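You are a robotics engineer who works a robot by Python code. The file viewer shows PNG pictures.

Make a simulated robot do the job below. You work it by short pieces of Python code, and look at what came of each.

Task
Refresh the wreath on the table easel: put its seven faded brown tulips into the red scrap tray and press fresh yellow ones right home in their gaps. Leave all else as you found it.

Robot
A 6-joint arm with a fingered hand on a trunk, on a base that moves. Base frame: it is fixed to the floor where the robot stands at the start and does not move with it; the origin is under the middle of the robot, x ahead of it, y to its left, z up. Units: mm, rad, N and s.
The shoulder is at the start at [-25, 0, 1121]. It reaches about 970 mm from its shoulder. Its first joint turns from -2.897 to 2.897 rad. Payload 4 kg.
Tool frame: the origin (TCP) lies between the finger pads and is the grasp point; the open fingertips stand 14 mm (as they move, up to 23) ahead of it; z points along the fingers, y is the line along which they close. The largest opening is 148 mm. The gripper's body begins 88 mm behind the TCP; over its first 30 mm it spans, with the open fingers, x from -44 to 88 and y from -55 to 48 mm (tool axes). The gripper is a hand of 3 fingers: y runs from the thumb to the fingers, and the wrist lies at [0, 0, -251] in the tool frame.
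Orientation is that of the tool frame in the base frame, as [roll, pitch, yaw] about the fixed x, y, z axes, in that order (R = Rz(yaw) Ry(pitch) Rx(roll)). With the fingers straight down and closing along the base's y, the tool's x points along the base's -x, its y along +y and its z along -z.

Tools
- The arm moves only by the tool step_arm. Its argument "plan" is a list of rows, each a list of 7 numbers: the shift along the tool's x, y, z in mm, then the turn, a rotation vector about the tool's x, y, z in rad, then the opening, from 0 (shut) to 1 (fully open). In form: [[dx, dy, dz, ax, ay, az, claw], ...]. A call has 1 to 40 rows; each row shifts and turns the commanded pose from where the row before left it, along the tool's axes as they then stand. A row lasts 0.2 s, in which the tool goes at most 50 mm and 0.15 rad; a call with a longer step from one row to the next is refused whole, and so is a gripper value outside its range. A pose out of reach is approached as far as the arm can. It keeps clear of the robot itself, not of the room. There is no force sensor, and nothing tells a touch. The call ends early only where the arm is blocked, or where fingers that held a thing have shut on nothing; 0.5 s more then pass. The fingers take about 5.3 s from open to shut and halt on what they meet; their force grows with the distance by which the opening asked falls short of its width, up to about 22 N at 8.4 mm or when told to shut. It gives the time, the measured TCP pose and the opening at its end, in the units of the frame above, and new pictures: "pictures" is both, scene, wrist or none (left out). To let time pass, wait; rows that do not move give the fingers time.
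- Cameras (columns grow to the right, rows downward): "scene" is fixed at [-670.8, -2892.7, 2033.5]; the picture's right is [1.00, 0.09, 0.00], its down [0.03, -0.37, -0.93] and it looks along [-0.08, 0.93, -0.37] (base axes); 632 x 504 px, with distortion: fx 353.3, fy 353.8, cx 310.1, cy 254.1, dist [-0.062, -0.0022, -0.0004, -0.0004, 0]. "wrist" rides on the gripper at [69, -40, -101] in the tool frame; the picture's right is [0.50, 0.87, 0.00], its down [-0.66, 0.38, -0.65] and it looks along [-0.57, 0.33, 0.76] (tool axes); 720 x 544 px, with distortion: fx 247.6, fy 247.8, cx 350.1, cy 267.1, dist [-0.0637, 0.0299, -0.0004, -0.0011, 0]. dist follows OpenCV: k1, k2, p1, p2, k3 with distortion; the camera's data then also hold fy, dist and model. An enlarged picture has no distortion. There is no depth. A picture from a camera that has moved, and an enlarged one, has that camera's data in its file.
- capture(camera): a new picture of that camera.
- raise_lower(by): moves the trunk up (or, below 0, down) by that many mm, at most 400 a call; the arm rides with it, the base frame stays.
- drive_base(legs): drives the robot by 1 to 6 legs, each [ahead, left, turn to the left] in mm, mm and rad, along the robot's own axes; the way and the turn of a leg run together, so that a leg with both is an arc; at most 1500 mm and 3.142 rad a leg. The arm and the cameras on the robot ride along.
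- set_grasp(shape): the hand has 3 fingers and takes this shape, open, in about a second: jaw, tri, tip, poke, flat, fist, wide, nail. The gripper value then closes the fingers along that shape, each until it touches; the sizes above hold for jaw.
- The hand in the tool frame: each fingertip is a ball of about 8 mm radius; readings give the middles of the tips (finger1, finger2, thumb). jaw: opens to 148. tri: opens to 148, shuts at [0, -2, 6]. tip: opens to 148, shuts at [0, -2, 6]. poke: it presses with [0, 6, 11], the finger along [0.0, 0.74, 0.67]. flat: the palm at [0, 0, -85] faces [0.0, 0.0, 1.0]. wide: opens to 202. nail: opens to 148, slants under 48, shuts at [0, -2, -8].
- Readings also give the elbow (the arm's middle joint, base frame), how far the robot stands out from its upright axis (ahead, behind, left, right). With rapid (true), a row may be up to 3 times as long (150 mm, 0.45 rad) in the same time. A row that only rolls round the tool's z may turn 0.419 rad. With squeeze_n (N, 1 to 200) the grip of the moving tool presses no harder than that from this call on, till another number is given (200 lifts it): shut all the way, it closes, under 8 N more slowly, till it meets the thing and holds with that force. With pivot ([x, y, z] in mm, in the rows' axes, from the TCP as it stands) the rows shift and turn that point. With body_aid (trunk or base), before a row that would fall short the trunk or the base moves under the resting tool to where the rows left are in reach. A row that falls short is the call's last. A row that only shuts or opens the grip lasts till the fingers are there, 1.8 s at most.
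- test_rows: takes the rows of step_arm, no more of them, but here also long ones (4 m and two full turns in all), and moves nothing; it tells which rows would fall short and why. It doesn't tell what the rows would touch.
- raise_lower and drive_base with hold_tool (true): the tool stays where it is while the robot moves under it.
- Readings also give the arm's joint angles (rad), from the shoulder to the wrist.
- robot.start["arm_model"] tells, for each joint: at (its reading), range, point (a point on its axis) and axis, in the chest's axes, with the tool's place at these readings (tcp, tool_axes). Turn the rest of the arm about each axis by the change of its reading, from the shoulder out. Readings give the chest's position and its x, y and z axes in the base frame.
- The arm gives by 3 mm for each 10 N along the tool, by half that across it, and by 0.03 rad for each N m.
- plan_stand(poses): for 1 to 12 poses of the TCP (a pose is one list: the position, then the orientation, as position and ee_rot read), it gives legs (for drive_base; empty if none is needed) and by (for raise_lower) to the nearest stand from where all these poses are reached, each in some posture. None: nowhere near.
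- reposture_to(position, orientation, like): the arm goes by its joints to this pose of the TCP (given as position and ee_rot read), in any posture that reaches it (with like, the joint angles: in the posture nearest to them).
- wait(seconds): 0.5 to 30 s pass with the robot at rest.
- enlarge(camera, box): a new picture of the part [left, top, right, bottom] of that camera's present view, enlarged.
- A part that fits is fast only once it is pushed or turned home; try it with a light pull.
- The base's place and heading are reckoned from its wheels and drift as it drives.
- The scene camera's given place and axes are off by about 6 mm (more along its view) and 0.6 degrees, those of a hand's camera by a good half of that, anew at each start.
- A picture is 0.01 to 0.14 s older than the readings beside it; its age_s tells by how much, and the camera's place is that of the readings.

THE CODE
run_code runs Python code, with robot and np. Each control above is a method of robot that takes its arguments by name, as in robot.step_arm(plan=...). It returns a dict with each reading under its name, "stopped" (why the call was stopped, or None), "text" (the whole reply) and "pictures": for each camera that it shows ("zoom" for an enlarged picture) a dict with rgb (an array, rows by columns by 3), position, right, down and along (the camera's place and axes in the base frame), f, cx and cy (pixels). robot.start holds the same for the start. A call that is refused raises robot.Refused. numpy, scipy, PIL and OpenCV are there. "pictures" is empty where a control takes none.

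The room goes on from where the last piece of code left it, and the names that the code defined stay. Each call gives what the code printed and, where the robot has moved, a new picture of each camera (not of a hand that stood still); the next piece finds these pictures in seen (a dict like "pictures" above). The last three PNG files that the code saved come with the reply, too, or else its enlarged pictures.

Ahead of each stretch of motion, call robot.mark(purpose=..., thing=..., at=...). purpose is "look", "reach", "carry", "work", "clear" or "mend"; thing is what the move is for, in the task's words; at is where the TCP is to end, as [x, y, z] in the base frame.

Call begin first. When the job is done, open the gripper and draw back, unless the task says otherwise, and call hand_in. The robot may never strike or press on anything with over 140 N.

Request:
begin()

```text
The code runs in /workdir/runs/start0.
time_s: 0.0
position: [301.8, 169.5, 1326.0]
ee_rot: [-3.141, 0.001, 3.14]
gripper_width: 148.0
shape: jaw
fingertips: [[70.8, 40.5, 5.5], [-71.8, 41.1, 6.3], [0.3, -82.8, 5.4]]
joint angles: [-0.572, -0.141, 0.0, 1.475, -0.075, 1.693, -1.012]
elbow: [12.5, -7.7, 1498.4]
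trunk travel left (down, up): [-271.0, 45.0]
robot x, y, heading: [0.1, -4.3, 0.003]
stands out: [384.0, 280.0, 359.0, 260.0]
chest position: [-54.4, -0.7, 1126.3]
chest axes: [[0.9907, 0.0, -0.136], [0.0, 1.0, 0.0], [0.136, 0.0, 0.9907]]
at 0 s; pictures: scene, wrist
```

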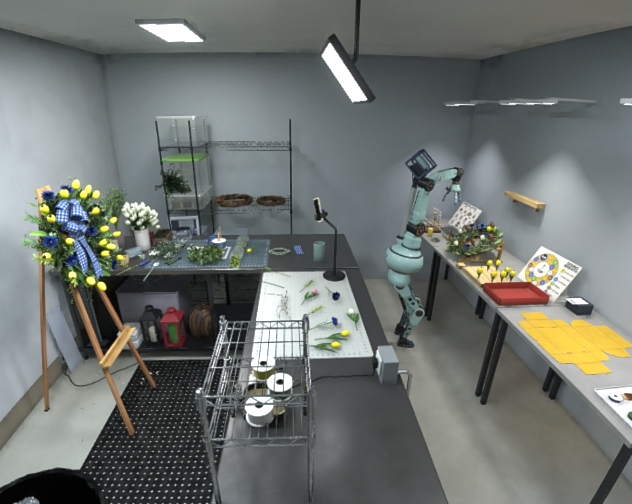

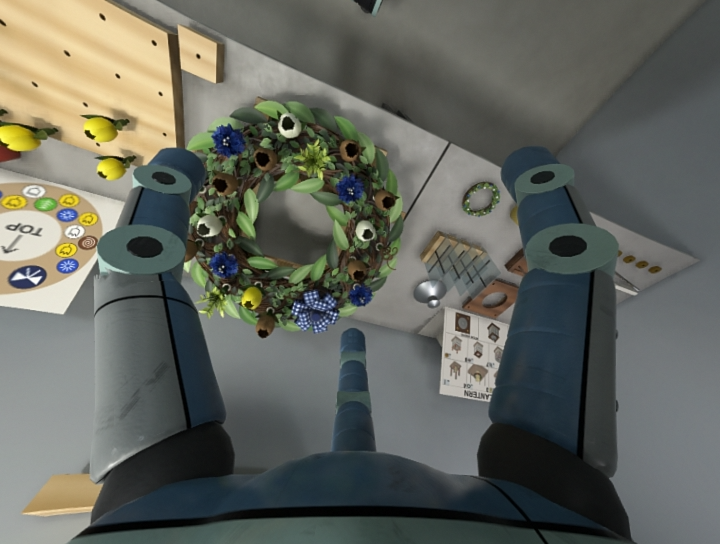

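```python
import json
print({k:(v if k not in('pictures',) else None) for k,v in robot.start.items()})
for k,p in robot.start['pictures'].items():
    print(k,{a:b for a,b in p.items() if a!='rgb'})
z=robot.enlarge(camera='scene',box=[420,200,600,330])
z2=robot.enlarge(camera='wrist',box=[160,80,430,350])
z3=robot.enlarge(camera='wrist',box=[0,0,240,320])
print({a:b for a,b in z2['pictures']['zoom'].items() if a!='rgb'}, z2['pictures']['zoom']['rgb'].shape)
```

```text
{'stopped': None, 'text': 'time_s: 0.0\nposition: [301.8, 169.5, 1326.0]\nee_rot: [-3.141, 0.001, 3.14]\ngripper_width: 148.0\nshape: jaw\nfingertips: [[70.8, 40.5, 5.5], [-71.8, 41.1, 6.3], [0.3, -82.8, 5.4]]\njoint angles: [-0.572, -0.141, 0.0, 1.475, -0.075, 1.693, -1.012]\nelbow: [12.5, -7.7, 1498.4]\ntrunk travel left (down, up): [-271.0, 45.0]\nrobot x, y, heading: [0.1, -4.3, 0.003]\nstands out: [384.0, 280.0, 359.0, 260.0]\nchest position: [-54.4, -0.7, 1126.3]\nchest axes: [[0.9907, 0.0, -0.136], [0.0, 1.0, 0.0], [0.136, 0.0, 0.9907]]', 'time_s': 0.0, 'position': [301.8, 169.5, 1326.0], 'ee_rot': [-3.141, 0.001, 3.14], 'gripper_width': 148.0, 'shape': 'jaw', 'fingertips': [[70.8, 40.5, 5.5], [-71.8, 41.1, 6.3], [0.3, -82.8, 5.4]], 'joint angles': [-0.572, -0.141, 0.0, 1.475, -0.075, 1.693, -1.012], 'elbow': [12.5, -7.7, 1498.4], 'trunk travel left (down, up)': [-271.0, 45.0], 'robot x, y, heading': [0.1, -4.3, 0.003], 'stands out': [384.0, 280.0, 359.0, 260.0], 'chest position': [-54.4, -0.7, 1126.3], 'chest axes': [[0.9907, 0.0, -0.136], [0.0, 1.0, 0.0], [0.136, 0.0, 0.9907]], 'pictures': None, 'arm_model': {'at': [-0.57264, -0.14137, 0.0, 1.47411, -0.07435, 1.69314, -1.01159], 'range': [[-2.86234, 2.86234], [-1.46608, 2.05949], [0.0, 0.0], [0.03491, 2.56563], [-2.86234, 2.86234], [-2.00713, 2.00713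], [-3.00197, 3.00197]], 'point': [[30.0, 0.0, -167.5], [30.0, 0.0, 0.0], [16.7, -8.6, 111.2], [17.3, -8.2, 376.0], [100.1, 45.2, 439.0], [292.1, 168.9, 494.5], [301.6, 168.9, 425.1]], 'axis': [[0.0, 0.0, -1.0], [-0.5418, 0.8405, 0.0], [0.0, 0.0, 0.0], [-0.5418, 0.8405, 0.0], [0.8168, 0.5265, 0.2358], [-0.5256, 0.8477, -0.0723], [0.1364, 0.0001, -0.9907]], 'slides': [False, False, False, False, False, False, False], 'tcp': [326.2, 168.9, 246.1], 'tool_axes': [[-0.9907, 0.0001, -0.1364], [0.0, 1.0, 0.0001], [0.1364, 0.0001, -0.9907]]}}
scene {'position': array([ -670.8, -2892.7,  2033.5]), 'right': array([0.996 , 0.0898, 0.    ]), 'down': array([ 0.033 , -0.3658, -0.9301]), 'along': array([-0.0835,  0.9263, -0.3673]), 'f': 353.3, 'cx': 310.1, 'cy': 254.1, 'fy': 353.8, 'dist': array([-0.062 , -0.0022, -0.0004, -0.0004,  0.    ]), 'model': 'radial', 'age_s': 0.097}
wrist {'position': array([ 233.9,  129.9, 1425.7]), 'right': array([-0.4999,  0.8662,  0.001 ]), 'down': array([0.655 , 0.3773, 0.6547]), 'along': array([ 0.5667,  0.3279, -0.7558]), 'f': 247.6, 'cx': 350.1, 'cy': 267.1, 'fy': 247.8, 'dist': array([-0.0637,  0.0299, -0.0004, -0.0011,  0.    ]), 'model': 'radial', 'age_s': 0.035}
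{'position': array([ 233.9,  129.9, 1425.7]), 'right': array([-0.4999,  0.8662,  0.001 ]), 'down': array([0.655 , 0.3773, 0.6547]), 'along': array([ 0.5667,  0.3279, -0.7558]), 'f': 486.5, 'cx': 471.0, 'cy': 378.5, 'age_s': 0.035} (546, 720, 3)
at 0 s; pictures: 002_zoom.png, 003_zoom.png, 004_zoom.png
```

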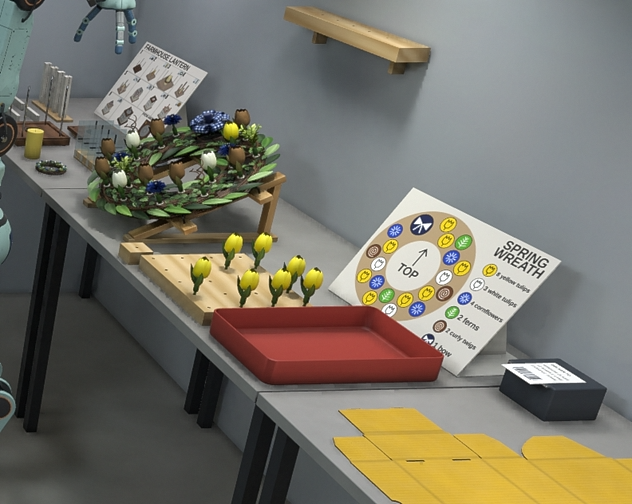

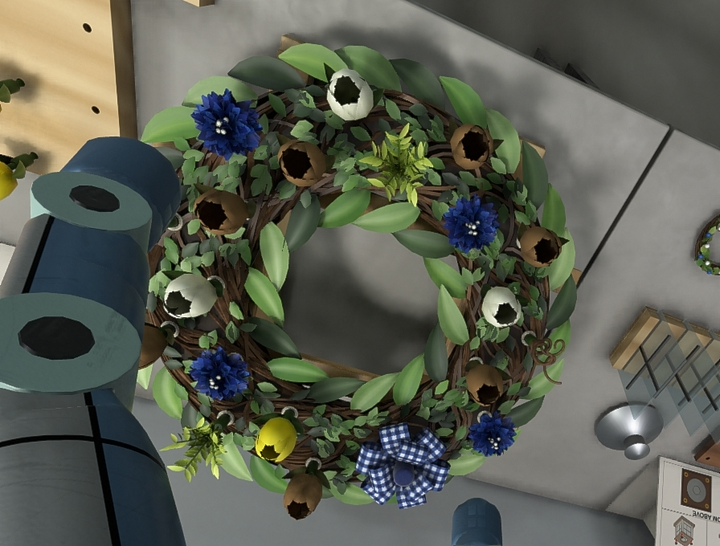

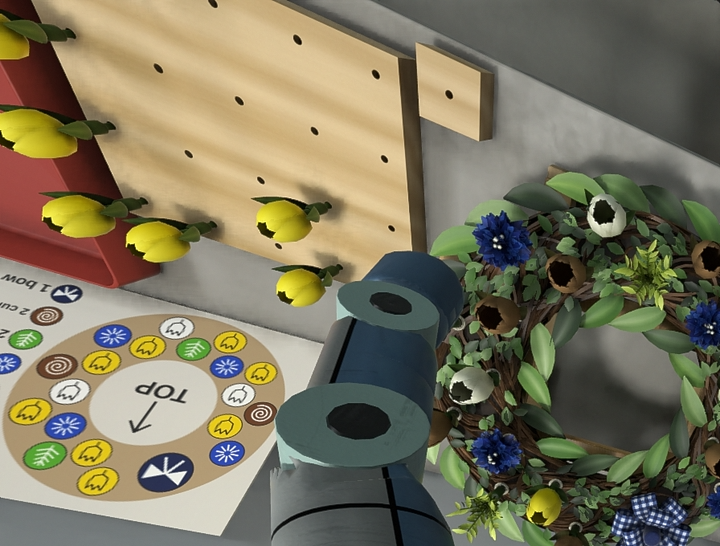

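```python
import pickle, cv2
from PIL import Image
store={}
def keep(name,p):
    store[name]={k:(np.array(v) if isinstance(v,(list,np.ndarray)) else v) for k,v in p.items()}
    return store[name]
keep('s0',robot.start['pictures']['scene']);keep('w0',robot.start['pictures']['wrist'])
keep('w0z',z2['pictures']['zoom']);keep('w0z3',z3['pictures']['zoom']);keep('s0z',z['pictures']['zoom'])
def zoom(name,cam,box):
    r=robot.enlarge(camera=cam,box=box); return keep(name,r['pictures']['zoom'])
zoom('sA','scene',[440,212,510,268]);zoom('sB','scene',[450,250,530,314]);zoom('sC','scene',[515,240,590,305])
```

```text
at 0 s; pictures: 005_zoom.png, 006_zoom.png, 007_zoom.png
```

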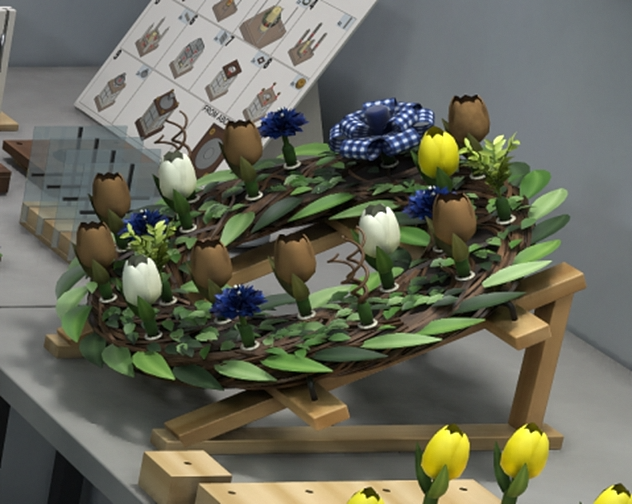

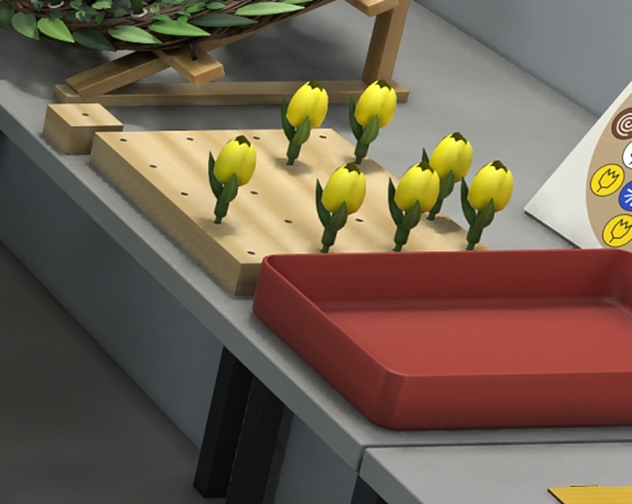

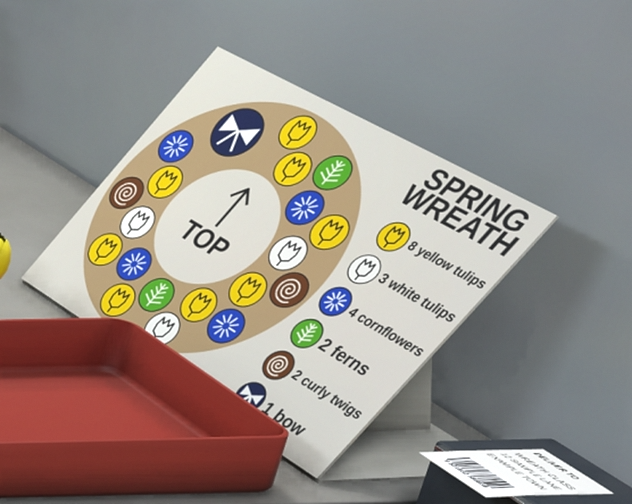

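```python
from scipy.spatial.transform import Rotation as Rot
from scipy.optimize import least_squares
np.set_printoptions(precision=3,suppress=True,linewidth=160)
def ray(p,u,v):
    fy=p.get('fy',p['f'])
    if 'dist' in p:
        K=np.array([[p['f'],0,p['cx']],[0,fy,p['cy']],[0,0,1]])
        x,y=cv2.undistortPointsIter(np.array([[[u,v]]],float),K,np.array(p['dist']),None,None,(3,100,1e-9))[0,0]
    else: x,y=(u-p['cx'])/p['f'],(v-p['cy'])/fy
    d=x*p['right']+y*p['down']+p['along']; return p['position'].astype(float),d/np.linalg.norm(d)
def proj(p,X):
    X=np.atleast_2d(X)-p['position']; c=np.c_[X@p['right'],X@p['down'],X@p['along']]
    x,y=c[:,0]/c[:,2],c[:,1]/c[:,2]
    if 'dist' in p:
        k1,k2,p1,p2,k3=p['dist']; r=x*x+y*y; s=1+k1*r+k2*r*r+k3*r**3
        x,y=x*s+2*p1*x*y+p2*(r+2*x*x), y*s+p1*(r+2*y*y)+2*p2*x*y
    return np.c_[p['f']*x+p['cx'],p.get('fy',p['f'])*y+p['cy']].squeeze()
def tri(obs):
    A=np.zeros((3,3));b=np.zeros(3);rs=[ray(store[n],u,v) for n,u,v in obs]
    for o,d in rs:
        M=np.eye(3)-np.outer(d,d);A+=M;b+=M@o
    X=np.linalg.solve(A,b); return X,[np.linalg.norm(np.cross(X-o,d)) for o,d in rs]
zoom('w0a','wrist',[175,100,305,230]);zoom('w0b','wrist',[290,120,420,250]);zoom('w0c','wrist',[175,215,305,345])
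```

```text
at 0 s; pictures: 008_zoom.png, 009_zoom.png, 010_zoom.png
```

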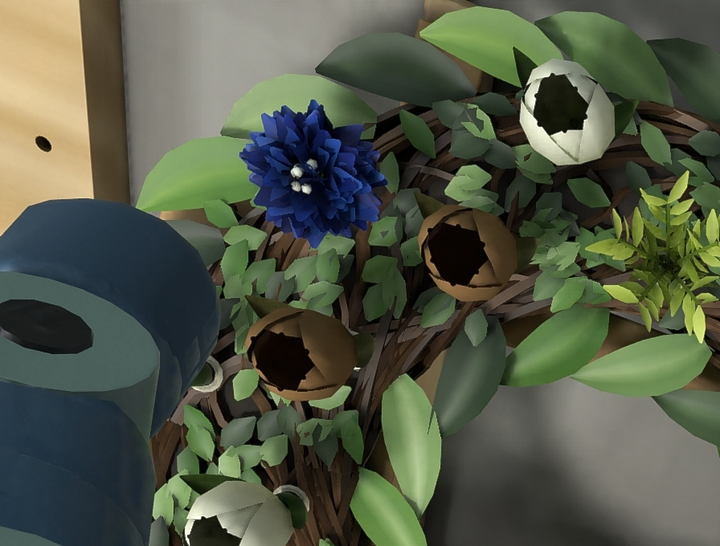

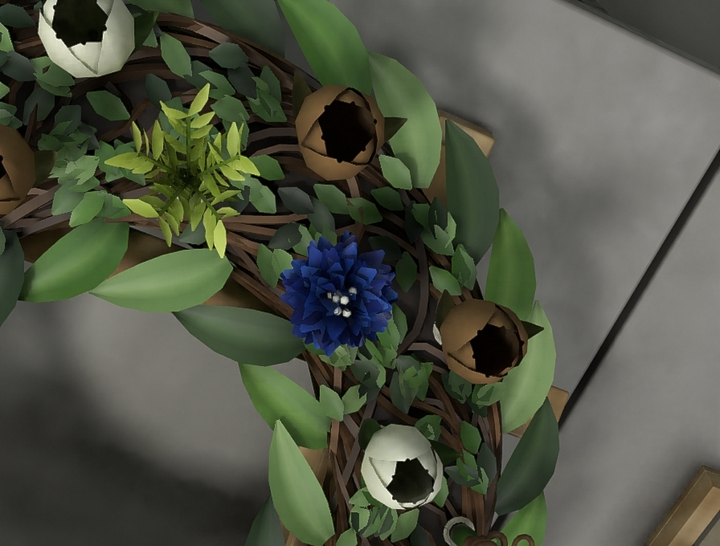

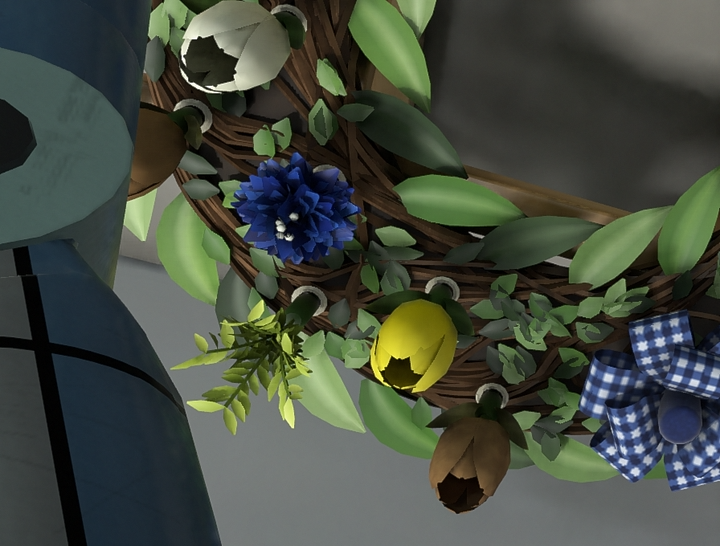

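```python
zoom('w0d','wrist',[285,215,415,345]);zoom('w0e','wrist',[0,90,140,195]);zoom('w0f','wrist',[100,0,230,110])
```

```text
at 0 s; pictures: 011_zoom.png, 012_zoom.png, 013_zoom.png
```

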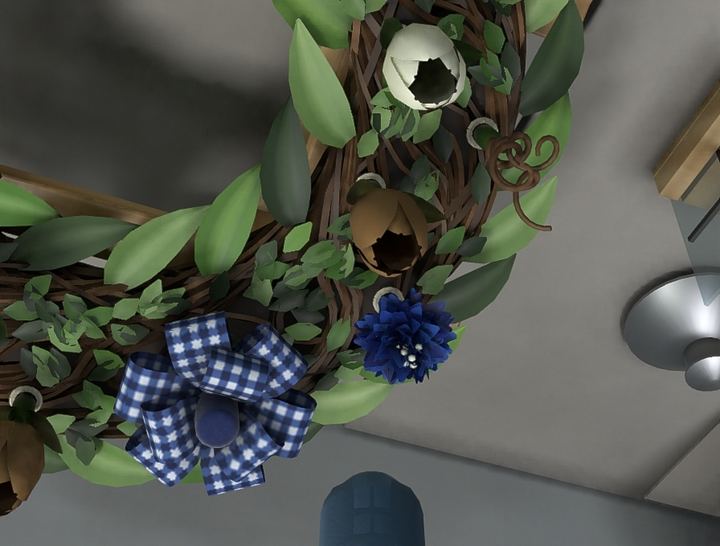

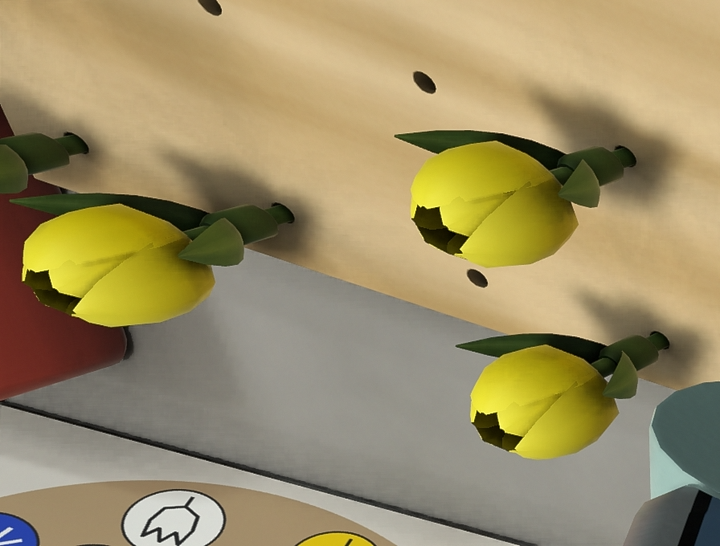

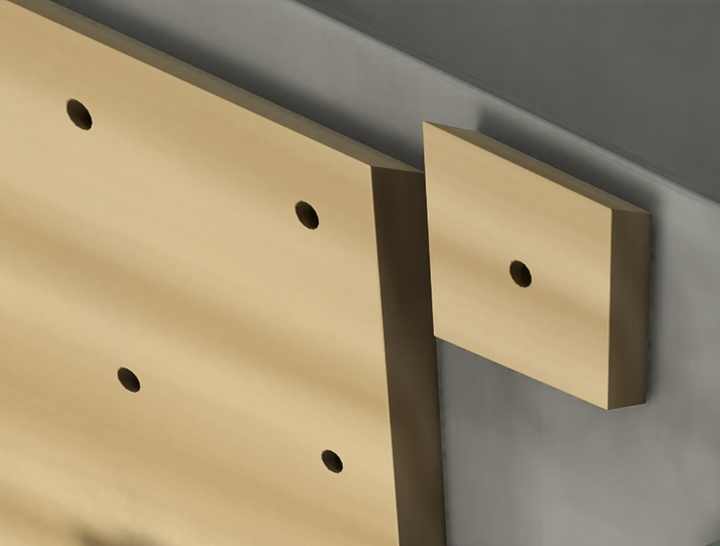

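```python
P={'B1':[('sA',96,245),('w0b',340,133)],'B2':[('sA',110,195),('w0b',484,342)],'B3':[('sA',242,143),('w0d',390,233)],
'B4':[('sA',468,118),('w0c',470,463)],'B5':[('sA',454,217),('w0c',140,150)],'B6':[('sA',294,258),('w0a',301,355)],'B7':[('sA',211,264),('w0a',468,254)],
'W1':[('sA',142,281),('w0a',566,112)],'W2':[('sA',177,175),('w0b',402,466)],'W3':[('sA',380,230),('w0c',235,47)],'Y':[('sA',438,151),('w0c',413,345)],
'rB5':[('sA',465,277),('w0c',193,117)],'rW3':[('sA',388,289),('w0c',288,21)],'rfern':[('sA',505,219),('w0c',309,301)],'rB3':[('sA',253,198),('w0d',370,188)],
'rblue':[('sA',292,165),('w0d',389,302)],'rtwig':[('sA',367,324),('w0a',205,373)],'block':[('sA',186,463),('w0f',520,273)],
'F1':[('sB',307,104),('w0e',494,204)],'F2':[('sB',375,104),('w0e',544,402)],'F3':[('sB',451,157),('w0e',118,266)],
'hF1':[('sB',290,164),('w0e',624,156)],'hF2':[('sB',358,162),('w0e',659,340)],'hF3':[('sB',431,218),('w0e',283,213)],
'h00':[('sB',123,140),('w0f',307,215)],'h01':[('sB',153,166),('w0f',79,114)],'h10':[('sB',190,139),('w0f',331,461)],'h11':[('sB',222,165),('w0f',128,380)]}
X0={}
for k,o in P.items():
    X,e=tri(o);X0[k]=X;print(k,X.round(1),np.round(e,1))
R=np.array([X0[k] for k in P if k[0]=='r']);c=R.mean(0);print(np.linalg.svd(R-c))
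R=np.array([X0[k] for k in P if k[0] in'BWY']);c=R.mean(0);print(np.linalg.svd(R-c)[1:])
```

```text
B1 [ 330.1  190.1 1002.5] [4.5 4.5]
B2 [ 364.9  279.4 1028.9] [4.2 4.2]
B3 [ 491.   293.8 1084.7] [0.5 0.5]
B4 [ 664.8  186.9 1144.7] [5.2 5.2]
B5 [ 594.3   13.6 1096.2] [5. 5.]
B6 [ 465.4   34.7 1046.8] [0.7 0.7]
B7 [ 404.7   76.6 1024.2] [2.2 2.2]
W1 [346.5  89.9 999.4] [3.1 3.1]
W2 [ 423.8  271.8 1055. ] [0.7 0.7]
W3 [ 537.9   33.9 1076.1] [2.9 2.9]
Y [ 622.7  142.  1123.3] [5. 5.]
rB5 [ 618.1   13.6 1038.1] [1.5 1.5]
rW3 [ 559.3   37.  1016.2] [0.3 0.3]
rfern [ 677.7   90.1 1072.1] [3.2 3.2]
rB3 [ 514.7  298.7 1023.5] [0.6 0.6]
rblue [ 560.9  335.7 1048.6] [1.5 1.5]
rtwig [525.7 -12.9 997.3] [0.3 0.3]
block [354.5 -94.3 879.8] [5.3 5.3]
F1 [ 536.4 -203.5  943.7] [0.3 0.3]
F2 [ 609.6 -193.9  942.2] [0.1 0.1]
F3 [ 631.5 -325.9  940. ] [0.5 0.5]
hF1 [ 532.5 -205.1  875.1] [2. 2.]
hF2 [ 605.6 -194.4  875.2] [0.8 0.8]
hF3 [ 626.7 -326.1  872.2] [1. 1.]
h00 [ 375.9 -159.5  877.2] [4.6 4.6]
h01 [ 386.3 -224.9  876. ] [4.2 4.2]
h10 [ 448.7 -149.5  876.9] [3.4 3.4]
h11 [ 459.6 -214.9  875.6] [2.9 2.9]
SVDResult(U=array([[-0.344, -0.2  ,  0.408, -0.093,  0.688,  0.439],
       [-0.256,  0.22 ,  0.006,  0.438,  0.442, -0.706],
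       [-0.141, -0.734, -0.074,  0.622, -0.206,  0.078],
       [ 0.519,  0.291,  0.607,  0.493, -0.06 ,  0.175],
       [ 0.612, -0.103, -0.552,  0.11 ,  0.528,  0.14 ],
       [-0.39 ,  0.526, -0.394,  0.398, -0.075,  0.503]]), S=array([342.172, 142.118,   1.372]), Vh=array([[-0.135,  0.99 ,  0.045],
       [-0.911, -0.106, -0.398],
       [ 0.389,  0.095, -0.916]]))
(array([408.277, 314.711,   3.653]), array([[ 0.854, -0.412,  0.317],
       [ 0.346,  0.906,  0.246],
       [ 0.388,  0.101, -0.916]]))
at 0 s; pictures: none, as the robot has not moved
```

```python
def onplane(n,u,v,p0,nn=(0,0,1)):
    o,d=ray(store[n],u,v);nn=np.array(nn,float)
    p0=np.array([0,0,p0]) if np.isscalar(p0) else p0
    return o+d*((p0-o)@nn)/(d@nn)
for k,uv in {'F1':(307,104),'F2':(375,104),'F3':(451,157),'F4':(235,161),'F5':(344,189),'F6':(417,188),'F7':(490,187)}.items():
    X0[k]=onplane('sB',*uv,941);print(k,X0[k])
print('table z from block', tri([('sA',140,452),('w0f',611,208)]), tri([('sB',93,132),('w0f',371,166)]))
top=onplane('w0f',611,208,877)
o,d=ray(store['w0f'],651,213); t=np.linalg.lstsq(d[:2,None],(top-o)[:2],rcond=None)[0][0]; print(top,o+d*t)
for uv in [(211,309),(375,306),(444,357),(264,362)]:
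    print('tray rim',onplane('s0z',*uv,890))
for uv in [(264,384),(438,381)]:
    print('tray bottom',onplane('s0z',*uv,848))
for uv in [(258,392),(42,189)]:
    print('table edge',onplane('s0z',*uv,848))
print(onplane('w0e',128,345,848),onplane('w0f',300,0,848),onplane('w0f',719,230,848))
nW=np.array([-0.389,-0.098,0.916]);nW/=np.linalg.norm(nW)
def Rtool(zdir,yaw):
    # yaw: rotation about the up axis from the start orientation
    z=np.array(zdir,float);z/=np.linalg.norm(z)
    R0=Rot.from_euler('z',yaw).as_matrix()@np.diag([-1.,1,-1])
    a=np.cross([0,0,-1.],z);s=np.linalg.norm(a)
    Rt=np.eye(3) if s<1e-9 else Rot.from_rotvec(a/s*np.arctan2(s,-z[2])).as_matrix()
    return Rt@R0
def eul(R): return list(Rot.from_matrix(R).as_euler('xyz'))
poses=[list(X0[k]+nW*h)+eul(Rtool(-nW,0)) for k,h in [('B1',0),('B1',110),('B2',110),('B3',0),('B4',0),('B4',110)]]
poses+=[list(X0[k]+[0,0,h])+eul(Rtool([0,0,-1],0)) for k,h in [('F7',0),('F7',110),('F3',110)]]
poses+=[[520,-520,960]+eul(Rtool([0,0,-1],0))]
print(robot.plan_stand(poses=[[float(x) for x in p] for p in poses])['text'])
zoom('sR','scene',[360,140,520,360]);
```

```text
F1 [ 538.994 -197.156  941.   ]
F2 [ 611.18  -190.648  941.   ]
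F3 [ 631.112 -327.407  941.   ]
F4 [ 408.732 -357.399  941.   ]
F5 [ 491.608 -417.65   941.   ]
F6 [ 564.56  -408.709  941.   ]
F7 [ 637.636 -399.753  941.   ]
table z from block (array([320.346, -69.921, 879.534]), [np.float64(6.9501544474646995), np.float64(6.950154447464758)]) (array([ 350.775, -141.082,  877.724]), [np.float64(5.65080063127694), np.float64(5.650800631277027)])
[327.619 -73.074 877.   ] [327.663 -73.054 842.97 ]
tray rim [ 397.095 -471.883  890.   ]
tray rim [ 772.501 -422.693  890.   ]
tray rim [ 794.301 -660.491  890.   ]
tray rim [ 414.539 -716.04   890.   ]
tray bottom [ 416.04  -732.531  848.   ]
tray bottom [ 778.452 -687.566  848.   ]
table edge [ 390.648 -767.018  848.   ]
table edge [232.782 409.641 848.   ]
[ 745.845 -416.248  848.   ] [ 331.241 -180.769  848.   ] [319.347 -49.41  848.   ]
legs: [[225.0, -150.0, 0.0], [0.0, 0.0, 0.524]]
by: 0.0
at 0 s; pictures: scene, wrist, 015_zoom.png
```

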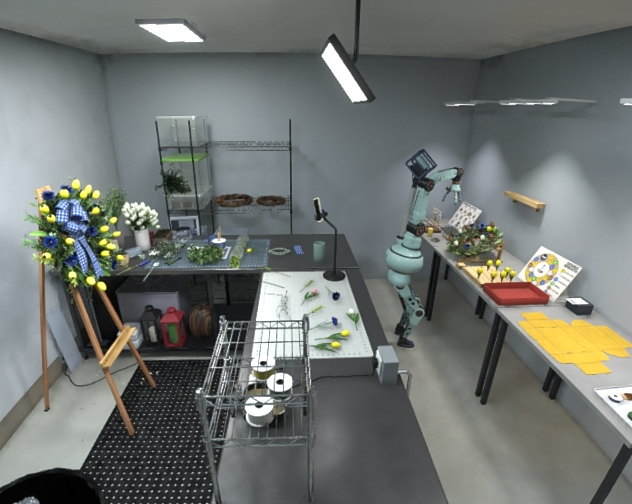

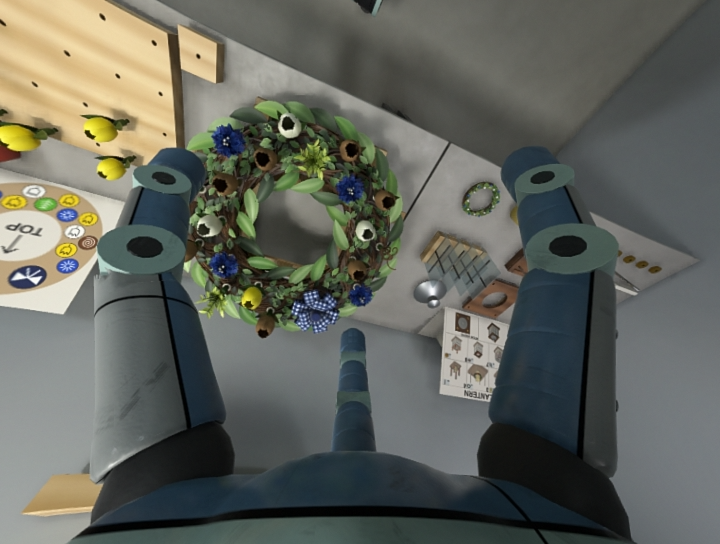

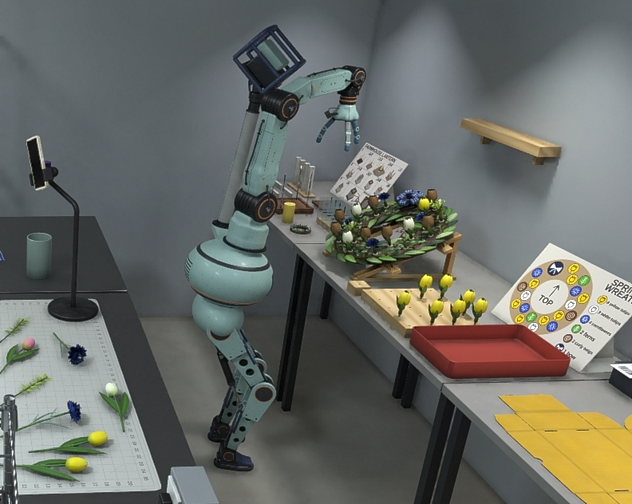

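```python
AM=robot.start['arm_model'];q_at=np.array(AM['at']);RNG=np.array(AM['range'])
JP=np.array(AM['point'],float);JA=np.array(AM['axis'],float);IDX=[0,1,3,4,5,6]
def fk(q,pts=False):
    R=np.eye(3);t=np.zeros(3);ps=[]
    for i in IDX:
        ps.append(R@JP[i]+t)
        Ri=Rot.from_rotvec(JA[i]/np.linalg.norm(JA[i])*(q[i]-q_at[i])).as_matrix()
        t=t+R@(JP[i]-Ri@JP[i]);R=R@Ri
    out=(R@np.array(AM['tcp'])+t,R@np.array(AM['tool_axes']).T)
    return out+(np.array(ps),) if pts else out
def chest(r): return np.array(r['chest position']),np.array(r['chest axes']).T
def ik(p,R,ch,q0):
    cp,cR=ch;pl=cR.T@(p-cp);Rl=cR.T@R
    def f(x):
        q=np.zeros(7);q[IDX]=x;a,B=fk(q)
        return np.r_[a-pl,300*Rot.from_matrix(B@Rl.T).as_rotvec()]
    s=least_squares(f,np.array(q0)[IDX],method='lm',max_nfev=300);q=np.zeros(7);q[IDX]=s.x
    return q,np.linalg.norm(s.fun)
ch0=chest(robot.start);a,B=fk(q_at);print(ch0[0]+ch0[1]@a,ch0[1]@B)
for e in [0.035,0.2,0.4,0.6,0.8,1.0,2.0,2.56]:
    q=q_at.copy();q[3]=e;ps=fk(q,True)[2];print(e,np.linalg.norm(ps[4]-ps[1]))
def stand(dx,dy,th,dz=0):
    Rz=Rot.from_euler('z',th).as_matrix();return (Rz@ch0[0]+[dx,dy,dz],Rz@ch0[1])
def report(ch):
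    L=[(k,X0[k]+nW*h,Rtool(-nW,0)) for k in ['B1','B2','B3','B4','B5','B7'] for h in (0,110)]
    L+=[(k,X0[k]+[0,0,h],Rtool([0,0,-1],0)) for k in ['F1','F4','F7'] for h in (0,100)]
    L+=[('tray',np.array([500,-560,950.]),Rtool([0.3,-0.3,-1],0))]
    for k,p,R in L:
        q0=q_at.copy();d=ch[1].T@(p-ch[0]);q0[0]=-np.arctan2(d[1],d[0]);q0[6]=q_at[6]-(q0[0]-q_at[0])
        q,e=ik(p,R,ch,q0);print(k,p.round(),q[IDX].round(2),round(e,1))
for s in [(0,0,0),(100,-150,0)]:
    print(s);report(stand(*s))
```

```text
[ 302.236  168.2   1325.748] [[-1.  0.  0.]
 [ 0.  1.  0.]
 [-0.  0. -1.]]
0.035 721.2485706387879
0.2 724.0310723622695
0.4 720.8118168095986
0.6 710.4018903229979
0.8 692.905819450067
1.0 668.4993548017281
2.0 453.694756567784
2.56 280.6796570737361
(0, 0, 0)
B1 [ 330.  190. 1002.] [-0.61 -0.02  2.42 -0.76  0.31 -0.29] 0.0
B1 [ 287.  179. 1103.] [-0.7  -0.32  2.38 -0.44  0.64 -0.58] 0.0
B2 [ 365.  279. 1029.] [-0.76  0.12  2.15 -0.64  0.49 -0.31] 0.0
B2 [ 322.  269. 1130.] [-0.85 -0.11  2.11 -0.48  0.76 -0.44] 0.0
B3 [ 491.  294. 1085.] [-0.61  0.28  1.7  -0.34  0.69 -0.76] 0.0
B3 [ 448.  283. 1185.] [-0.66  0.1   1.66 -0.3   0.91 -0.79] 0.0
B4 [ 665.  187. 1145.] [-0.29  0.55  1.03 -0.06  1.01 -1.27] 0.0
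B4 [ 622.  176. 1245.] [-0.3   0.41  0.99 -0.06  1.2  -1.27] 0.0
B5 [ 594.   14. 1096.] [ 0.02  0.31  1.59  0.17  0.72 -1.69] 0.0
B5 [ 551.    3. 1197.] [ 0.05  0.13  1.55  0.15  0.93 -1.68] 0.0
B7 [ 405.   77. 1024.] [-0.17 -0.02  2.31  0.04  0.3  -1.44] 0.0
B7 [ 362.   66. 1125.] [-0.16 -0.3   2.27  0.02  0.63 -1.43] 0.0
F1 [ 539. -197.  941.] [ 0.34  0.66  1.39  0.06  0.96 -1.94] 0.0
F1 [ 539. -197. 1041.] [ 0.35  0.55  1.29  0.05  1.17 -1.94] 0.0
F4 [ 409. -357.  941.] [ 0.7   0.6   1.56  0.11  0.88 -2.34] 0.0
F4 [ 409. -357. 1041.] [ 0.72  0.47  1.47  0.1   1.1  -2.33] 0.0
F7 [ 638. -400.  941.] [ 0.55  1.26  0.21  0.07  1.47 -2.12] 40.2
F7 [ 638. -400. 1041.] [ 0.56  1.13  0.21  0.07  1.57 -2.12] 52.2
tray [ 500. -560.  950.] [ 0.84  0.92  0.98  0.16  0.75 -2.48] 0.0
(100, -150, 0)
B1 [ 330.  190. 1002.] [-1.15  0.14  2.28 -0.9   0.58  0.31] 0.0
B1 [ 287.  179. 1103.] [-1.3  -0.09  2.22 -0.66  0.86  0.12] 0.0
B2 [ 365.  279. 1029.] [-1.17  0.3   1.94 -0.72  0.71  0.11] 0.0
B2 [ 322.  269. 1130.] [-1.29  0.12  1.89 -0.6   0.96  0.02] 0.0
B3 [ 491.  294. 1085.] [-0.97  0.39  1.58 -0.51  0.83 -0.33] 0.0
B3 [ 448.  283. 1185.] [-1.05  0.24  1.52 -0.47  1.06 -0.36] 0.0
B4 [ 665.  187. 1145.] [-0.6   0.47  1.21 -0.26  0.97 -0.88] 0.0
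B4 [ 622.  176. 1245.] [-0.65  0.33  1.15 -0.25  1.18 -0.89] 0.0
B5 [ 594.   14. 1096.] [-0.34  0.12  1.87 -0.14  0.61 -1.14] 0.0
B5 [ 551.    3. 1197.] [-0.37 -0.07  1.82 -0.12  0.86 -1.15] 0.0
B7 [ 405.   77. 1024.] [-0.76 -0.05  2.39 -0.74  0.43 -0.19] 0.0
B7 [ 362.   66. 1125.] [-0.89 -0.32  2.33 -0.5   0.77 -0.39] 0.0
F1 [ 539. -197.  941.] [ 0.1   0.37  1.94  0.02  0.7  -1.69] 0.0
F1 [ 539. -197. 1041.] [ 0.11  0.21  1.84  0.02  0.95 -1.69] 0.0
F4 [ 409. -357.  941.] [ 0.57  0.25  2.19  0.13  0.59 -2.25] 0.0
F4 [ 409. -357. 1041.] [ 0.59  0.06  2.09  0.1   0.88 -2.22] 0.0
F7 [ 638. -400.  941.] [ 0.43  0.71  1.3   0.07  1.   -2.03] 0.0
F7 [ 638. -400. 1041.] [ 0.44  0.6   1.2   0.06  1.22 -2.02] 0.0
tray [ 500. -560.  950.] [ 0.78  0.48  1.85  0.26  0.33 -2.56] 0.0
at 0 s; pictures: none, as the robot has not moved
```

```python
robot.mark(purpose='reach',thing='faded brown tulips in the wreath',at=[372,60,1326])
cur=robot.drive_base(legs=[[70,-110,0]]);print(cur['text'])
def cap(name,cam='wrist'):
    r=robot.capture(camera=cam);p=keep(name,r['pictures'][cam]);p['tcp']=np.array(cur['position']);p['rot']=np.array(cur['ee_rot']);return r
r=cap('w1');print(r['text'])
zoom('w1z','wrist',[220,70,500,340]);
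```

```text
time_s: 2.0
position: [371.5, 59.0, 1325.9]
ee_rot: [3.141, -0.001, 3.139]
gripper_width: 148.0
shape: jaw
fingertips: [[70.8, 40.5, 5.5], [-71.8, 41.1, 6.3], [0.3, -82.8, 5.4]]
joint angles: [-0.572, -0.141, 0.0, 1.475, -0.075, 1.693, -1.012]
elbow: [80.4, -116.1, 1495.9]
trunk travel left (down, up): [-271.0, 45.0]
robot x, y, heading: [68.1, -112.4, -0.002]
stands out: [384.0, 280.0, 358.0, 260.0]
chest position: [13.8, -109.2, 1125.4]
chest axes: [[0.9907, -0.0031, -0.1362], [0.0032, 1.0, 0.0003], [0.1362, -0.0008, 0.9907]]
taken
at 2 s; pictures: scene, wrist, 019_zoom.png
```

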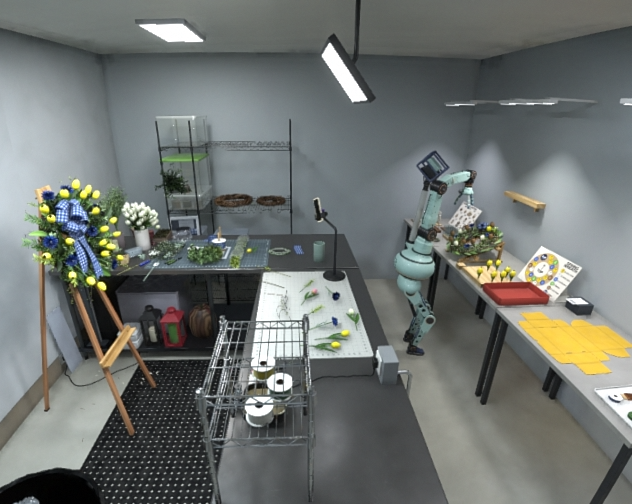

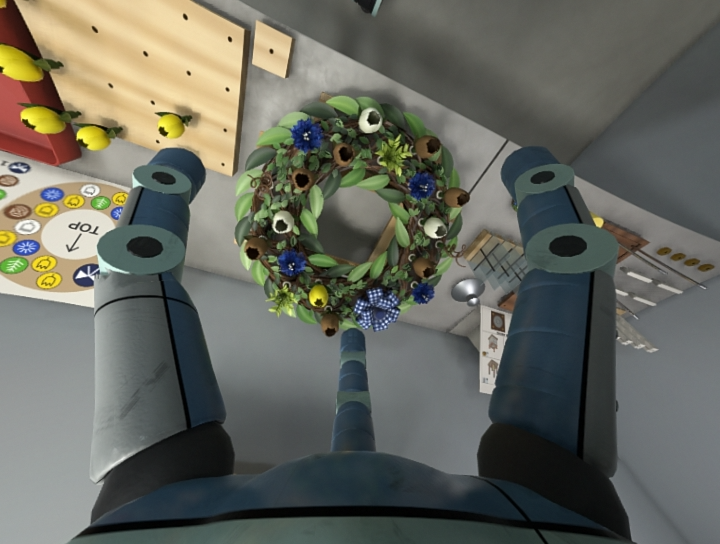

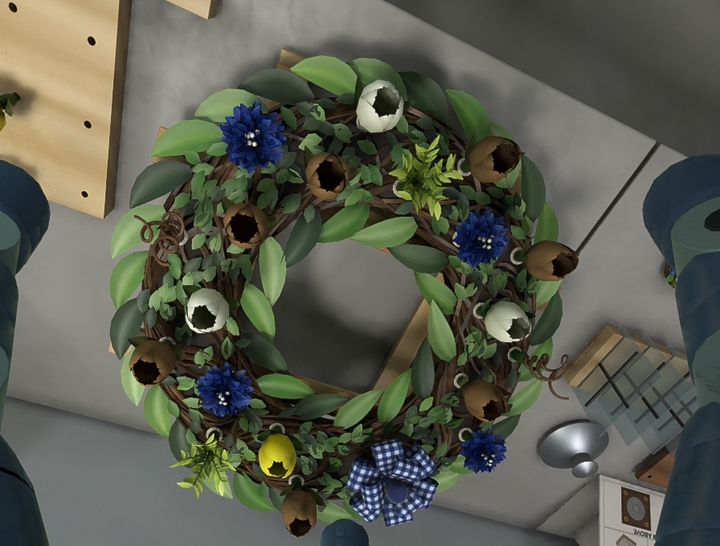

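```python
import time
def mosaic(name,box,nx,ny,F=None,cam='wrist'):
    l,t,r_,b=box;tiles=[]
    for j in range(ny):
        for i in range(nx):
            bx=[l+(r_-l)*i/nx-2,t+(b-t)*j/ny-2,l+(r_-l)*(i+1)/nx+2,t+(b-t)*(j+1)/ny+2]
            bx=[int(max(0,bx[0])),int(max(0,bx[1])),int(min(720,bx[2]+.999)),int(min(544,bx[3]+.999))]
            tiles.append(robot.enlarge(camera=cam,box=bx)['pictures']['zoom'])
    F=F or np.median([p['f'] for p in tiles])
    ex=np.array([[-p['cx']/p['f'],-p['cy']/p['f'],(p['rgb'].shape[1]-1-p['cx'])/p['f'],(p['rgb'].shape[0]-1-p['cy'])/p['f']] for p in tiles])
    x0,y0=ex[:,:2].min(0);x1,y1=ex[:,2:].max(0);W,H=int((x1-x0)*F),int((y1-y0)*F);cx,cy=-x0*F,-y0*F
    out=np.zeros((H,W,3),np.uint8)
    for p in sorted(tiles,key=lambda p:p['f']):
        s=F/p['f'];M=np.array([[s,0,cx-s*p['cx']],[0,s,cy-s*p['cy']]])
        w=cv2.warpAffine(np.ascontiguousarray(p['rgb']),M,(W,H),flags=cv2.INTER_CUBIC,borderMode=cv2.BORDER_REPLICATE)
        m=cv2.warpAffine(np.ones(p['rgb'].shape[:2],np.uint8),M,(W,H),flags=cv2.INTER_NEAREST)>0;out[m]=w[m]
    p=tiles[0];store[name]=dict(rgb=out,position=np.array(p['position']),right=np.array(p['right']),down=np.array(p['down']),along=np.array(p['along']),f=F,cx=cx,cy=cy,tcp=np.array(cur['position']),rot=np.array(cur['ee_rot']),tips=np.array(cur['fingertips']),q=np.array(cur['joint angles']),ch=chest(cur))
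    return store[name]
t=time.time();m=mosaic('m1',[0,0,520,350],3,3);print(time.time()-t,m['rgb'].shape,m['f'])
Image.fromarray(m['rgb']).save('m1.png')
```

```text
8.17630910873413 (1481, 2074, 3) 971.2
at 2 s; pictures: none, as the robot has not moved
```

View /workdir/runs/start0/m1.png

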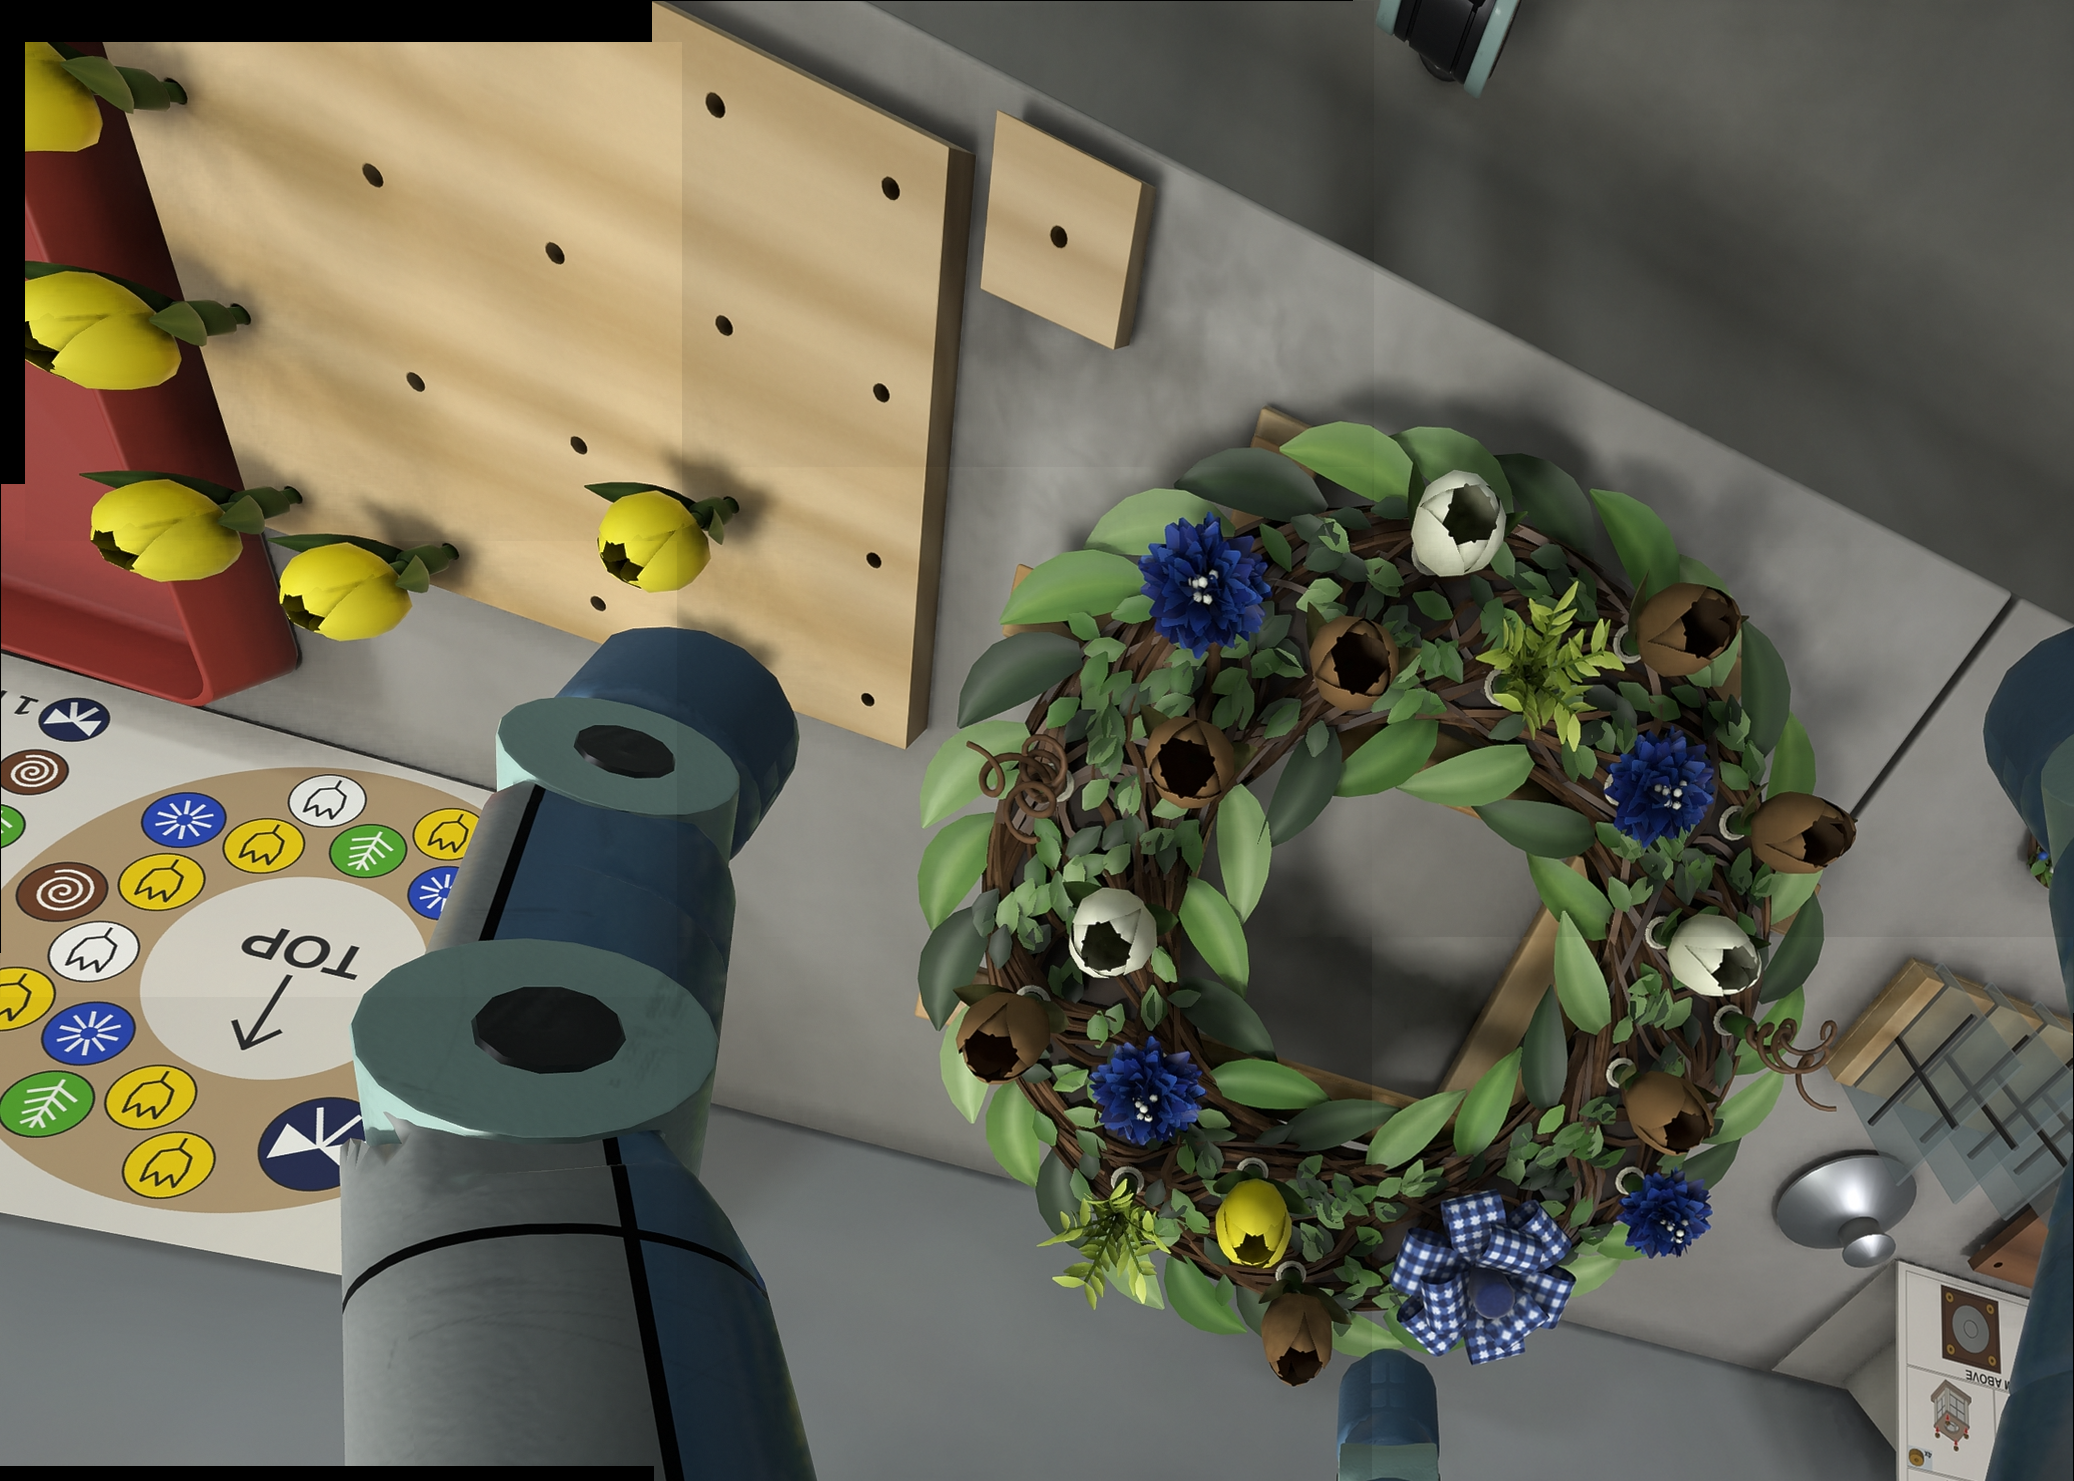

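```python
M1={'B1':(1688,630),'B2':(1802,832),'B3':(1669,1112),'B4':(1297,1338),'B5':(1003,1037),'B6':(1191,762),'B7':(1356,663),'W1':(1459,523),'W2':(1714,954),'W3':(1112,933),'Y':(1253,1224),
'rfern':(1128,1181),'rblue':(1631,1181),'rB3':(1620,1074),'block':(1059,237),'h00':(890,188),'h01':(715,104),'h10':(881,392),'h11':(724,325),'F1':(654,541),'F3':(345,592)}
X1={}
for k,uv in M1.items():
    X,e=tri([P[k][1],('m1',)+uv]);X3,e3=tri(P[k]+[('m1',)+uv]);X1[k]=X3;print(k,X.round(1),np.round(e,1),X3.round(1),np.round(e3,1))
cH=np.mean([X1[k] for k in X1 if k[0] in 'BWY'],0)
oth={'C1':(1203,586),'C2':(1666,795),'C3':(1146,1106),'C4':(1671,1226),'fern1':(1548,660),'fern2':(1108,1235),'tw1':(1025,778),'tw2':(1795,1055),'bow':(1490,1285)}
LAY={k:onplane('m1',*uv,cH,nW) for k,uv in {**{k:v for k,v in M1.items() if k[0] in 'BWY'},**oth}.items()}
RAD={k:{'B':18,'W':18,'Y':18,'C':26,'f':29,'t':22,'b':48}[k[0]] for k in LAY}
Rw=Rtool(-nW,0)
for k in LAY: print(k,(Rw.T@(LAY[k]-cH))[:2].round(0))
fd=np.array([[.866,.5,0],[-.866,.5,0],[0,-1,0]])
for k in ['B%d'%i for i in range(1,8)]:
    out=[]
    for yaw in range(-60,61,10):
        R=Rtool(-nW,np.radians(yaw));tips=LAY[k]+(fd*37)@R.T
        out.append(min(np.linalg.norm(t-LAY[j])-RAD[j]-9 for t in tips for j in LAY if j!=k))
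    print(k,np.round(out))
```

```text
B1 [338.  191.  981.5] [1.8 1.8] [ 331.6  186.9 1001.9] [6.8 3.8 5.8]
B2 [ 376.4  287.4 1002.6] [2.1 2.1] [ 366.7  276.  1028. ] [6.8 3.8 6.8]
B3 [ 507.3  304.4 1059.1] [2.1 2.1] [ 490.8  289.3 1084.5] [1.8 4.2 5.6]
B4 [ 683.2  189.4 1124.6] [1.4 1.4] [ 662.8  183.3 1143.8] [7.1 4.8 5.4]
B5 [ 625.     2.  1059.3] [1.2 1.2] [ 592.6    8.7 1096.7] [5.6 6.9 5.6]
B6 [ 474.5   29.3 1029.7] [2.2 2.2] [ 464.9   31.4 1047.2] [1.3 3.3 3.7]
B7 [ 413.3   72.5 1005.4] [2. 2.] [ 405.    73.1 1024.5] [3.6 3.5 4.4]
W1 [353.6  86.  978.4] [2. 2.] [347.3  86.3 999.4] [4.9 3.7 5.1]
W2 [ 437.6  281.5 1026.4] [1.7 1.7] [ 424.6  267.8 1054.6] [2.8 3.8 5.9]
W3 [ 551.5   27.8 1053.2] [1.9 1.9] [ 536.4   30.3 1076.3] [3.7 4.4 4.3]
Y [ 640.9  142.3 1100.8] [1.4 1.4] [ 620.8  138.2 1122.7] [6.5 5.1 5.1]
rfern [ 694.5   87.7 1052.2] [1.9 1.9] [ 675.8   87.  1071.7] [4.6 3.8 4.5]
rblue [ 578.3  347.6 1023.9] [1.7 1.7] [ 560.1  331.6 1048.7] [2.  3.9 4.7]
rB3 [532.9 309.1 996.6] [1.3 1.3] [ 515.2  294.9 1023.6] [2.4 3.5 5.2]
block [ 362.1 -104.6  862. ] [2.2 2.2] [355.6 -97.6 880.5] [7.2 4.5 4.9]
h00 [ 382.8 -171.3  860.9] [2.5 2.5] [ 376.4 -162.8  878.1] [6.1 4.4 4.3]
h01 [ 392.4 -237.3  862.2] [2.6 2.6] [ 386.5 -228.1  877. ] [5.5 4.3 3.9]
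h10 [ 456.3 -160.1  861.5] [2.5 2.5] [ 448.7 -152.5  877.9] [4.3 3.9 3.6]
h11 [ 466.3 -226.4  861.8] [2.6 2.6] [ 459.3 -217.8  876.6] [3.6 3.7 3.3]
F1 [ 545.9 -217.3  925.7] [2.5 2.5] [ 535.4 -206.3  944.6] [0.4 3.1 3.1]
F3 [ 641.6 -341.7  923.9] [2.6 2.6] [ 629.9 -328.3  940.6] [1.1 2.9 3.1]
B1 [153.  35.]
B2 [113. 124.]
B3 [-20. 142.]
B4 [-198.   39.]
B5 [-122. -138.]
B6 [  14. -116.]
B7 [ 78. -76.]
W1 [140. -64.]
W2 [ 51. 119.]
W3 [ -61. -116.]
Y [-154.   -6.]
C1 [  73. -139.]
C2 [97. 62.]
C3 [-123.  -73.]
C4 [-68. 176.]
fern1 [116.  -9.]
fern2 [-187.  -62.]
tw1 [ -22. -169.]
tw2 [ 31. 181.]
bow [-133.  111.]
B1 [-12.  -6.  -0.  -1.  -6.  -9.  -9.  -6. -12. -16. -17. -16. -12.]
B2 [ 6.  1. -2. -2.  1. -1. -5. -8. -8. -5. -1.  5.  6.]
B3 [ 12.  13.   7.   0.  -5. -10. -13. -13. -10.  -5.   0.   7.  12.]
B4 [ 3. -0. -0.  2.  2.  3.  5.  9. 14. 19. 13.  7.  3.]
B5 [-7. -5. -1.  4. 10.  5.  2.  0.  2.  2. -3. -6. -7.]
B6 [-8. -5.  0.  6. 13. 12.  9.  3. -1. -4. -8. -9. -8.]
B7 [10.  6.  3.  2. -2. -6. -9. -9. -6. -1.  4.  9. 10.]
at 2 s; pictures: none, as the robot has not moved
```

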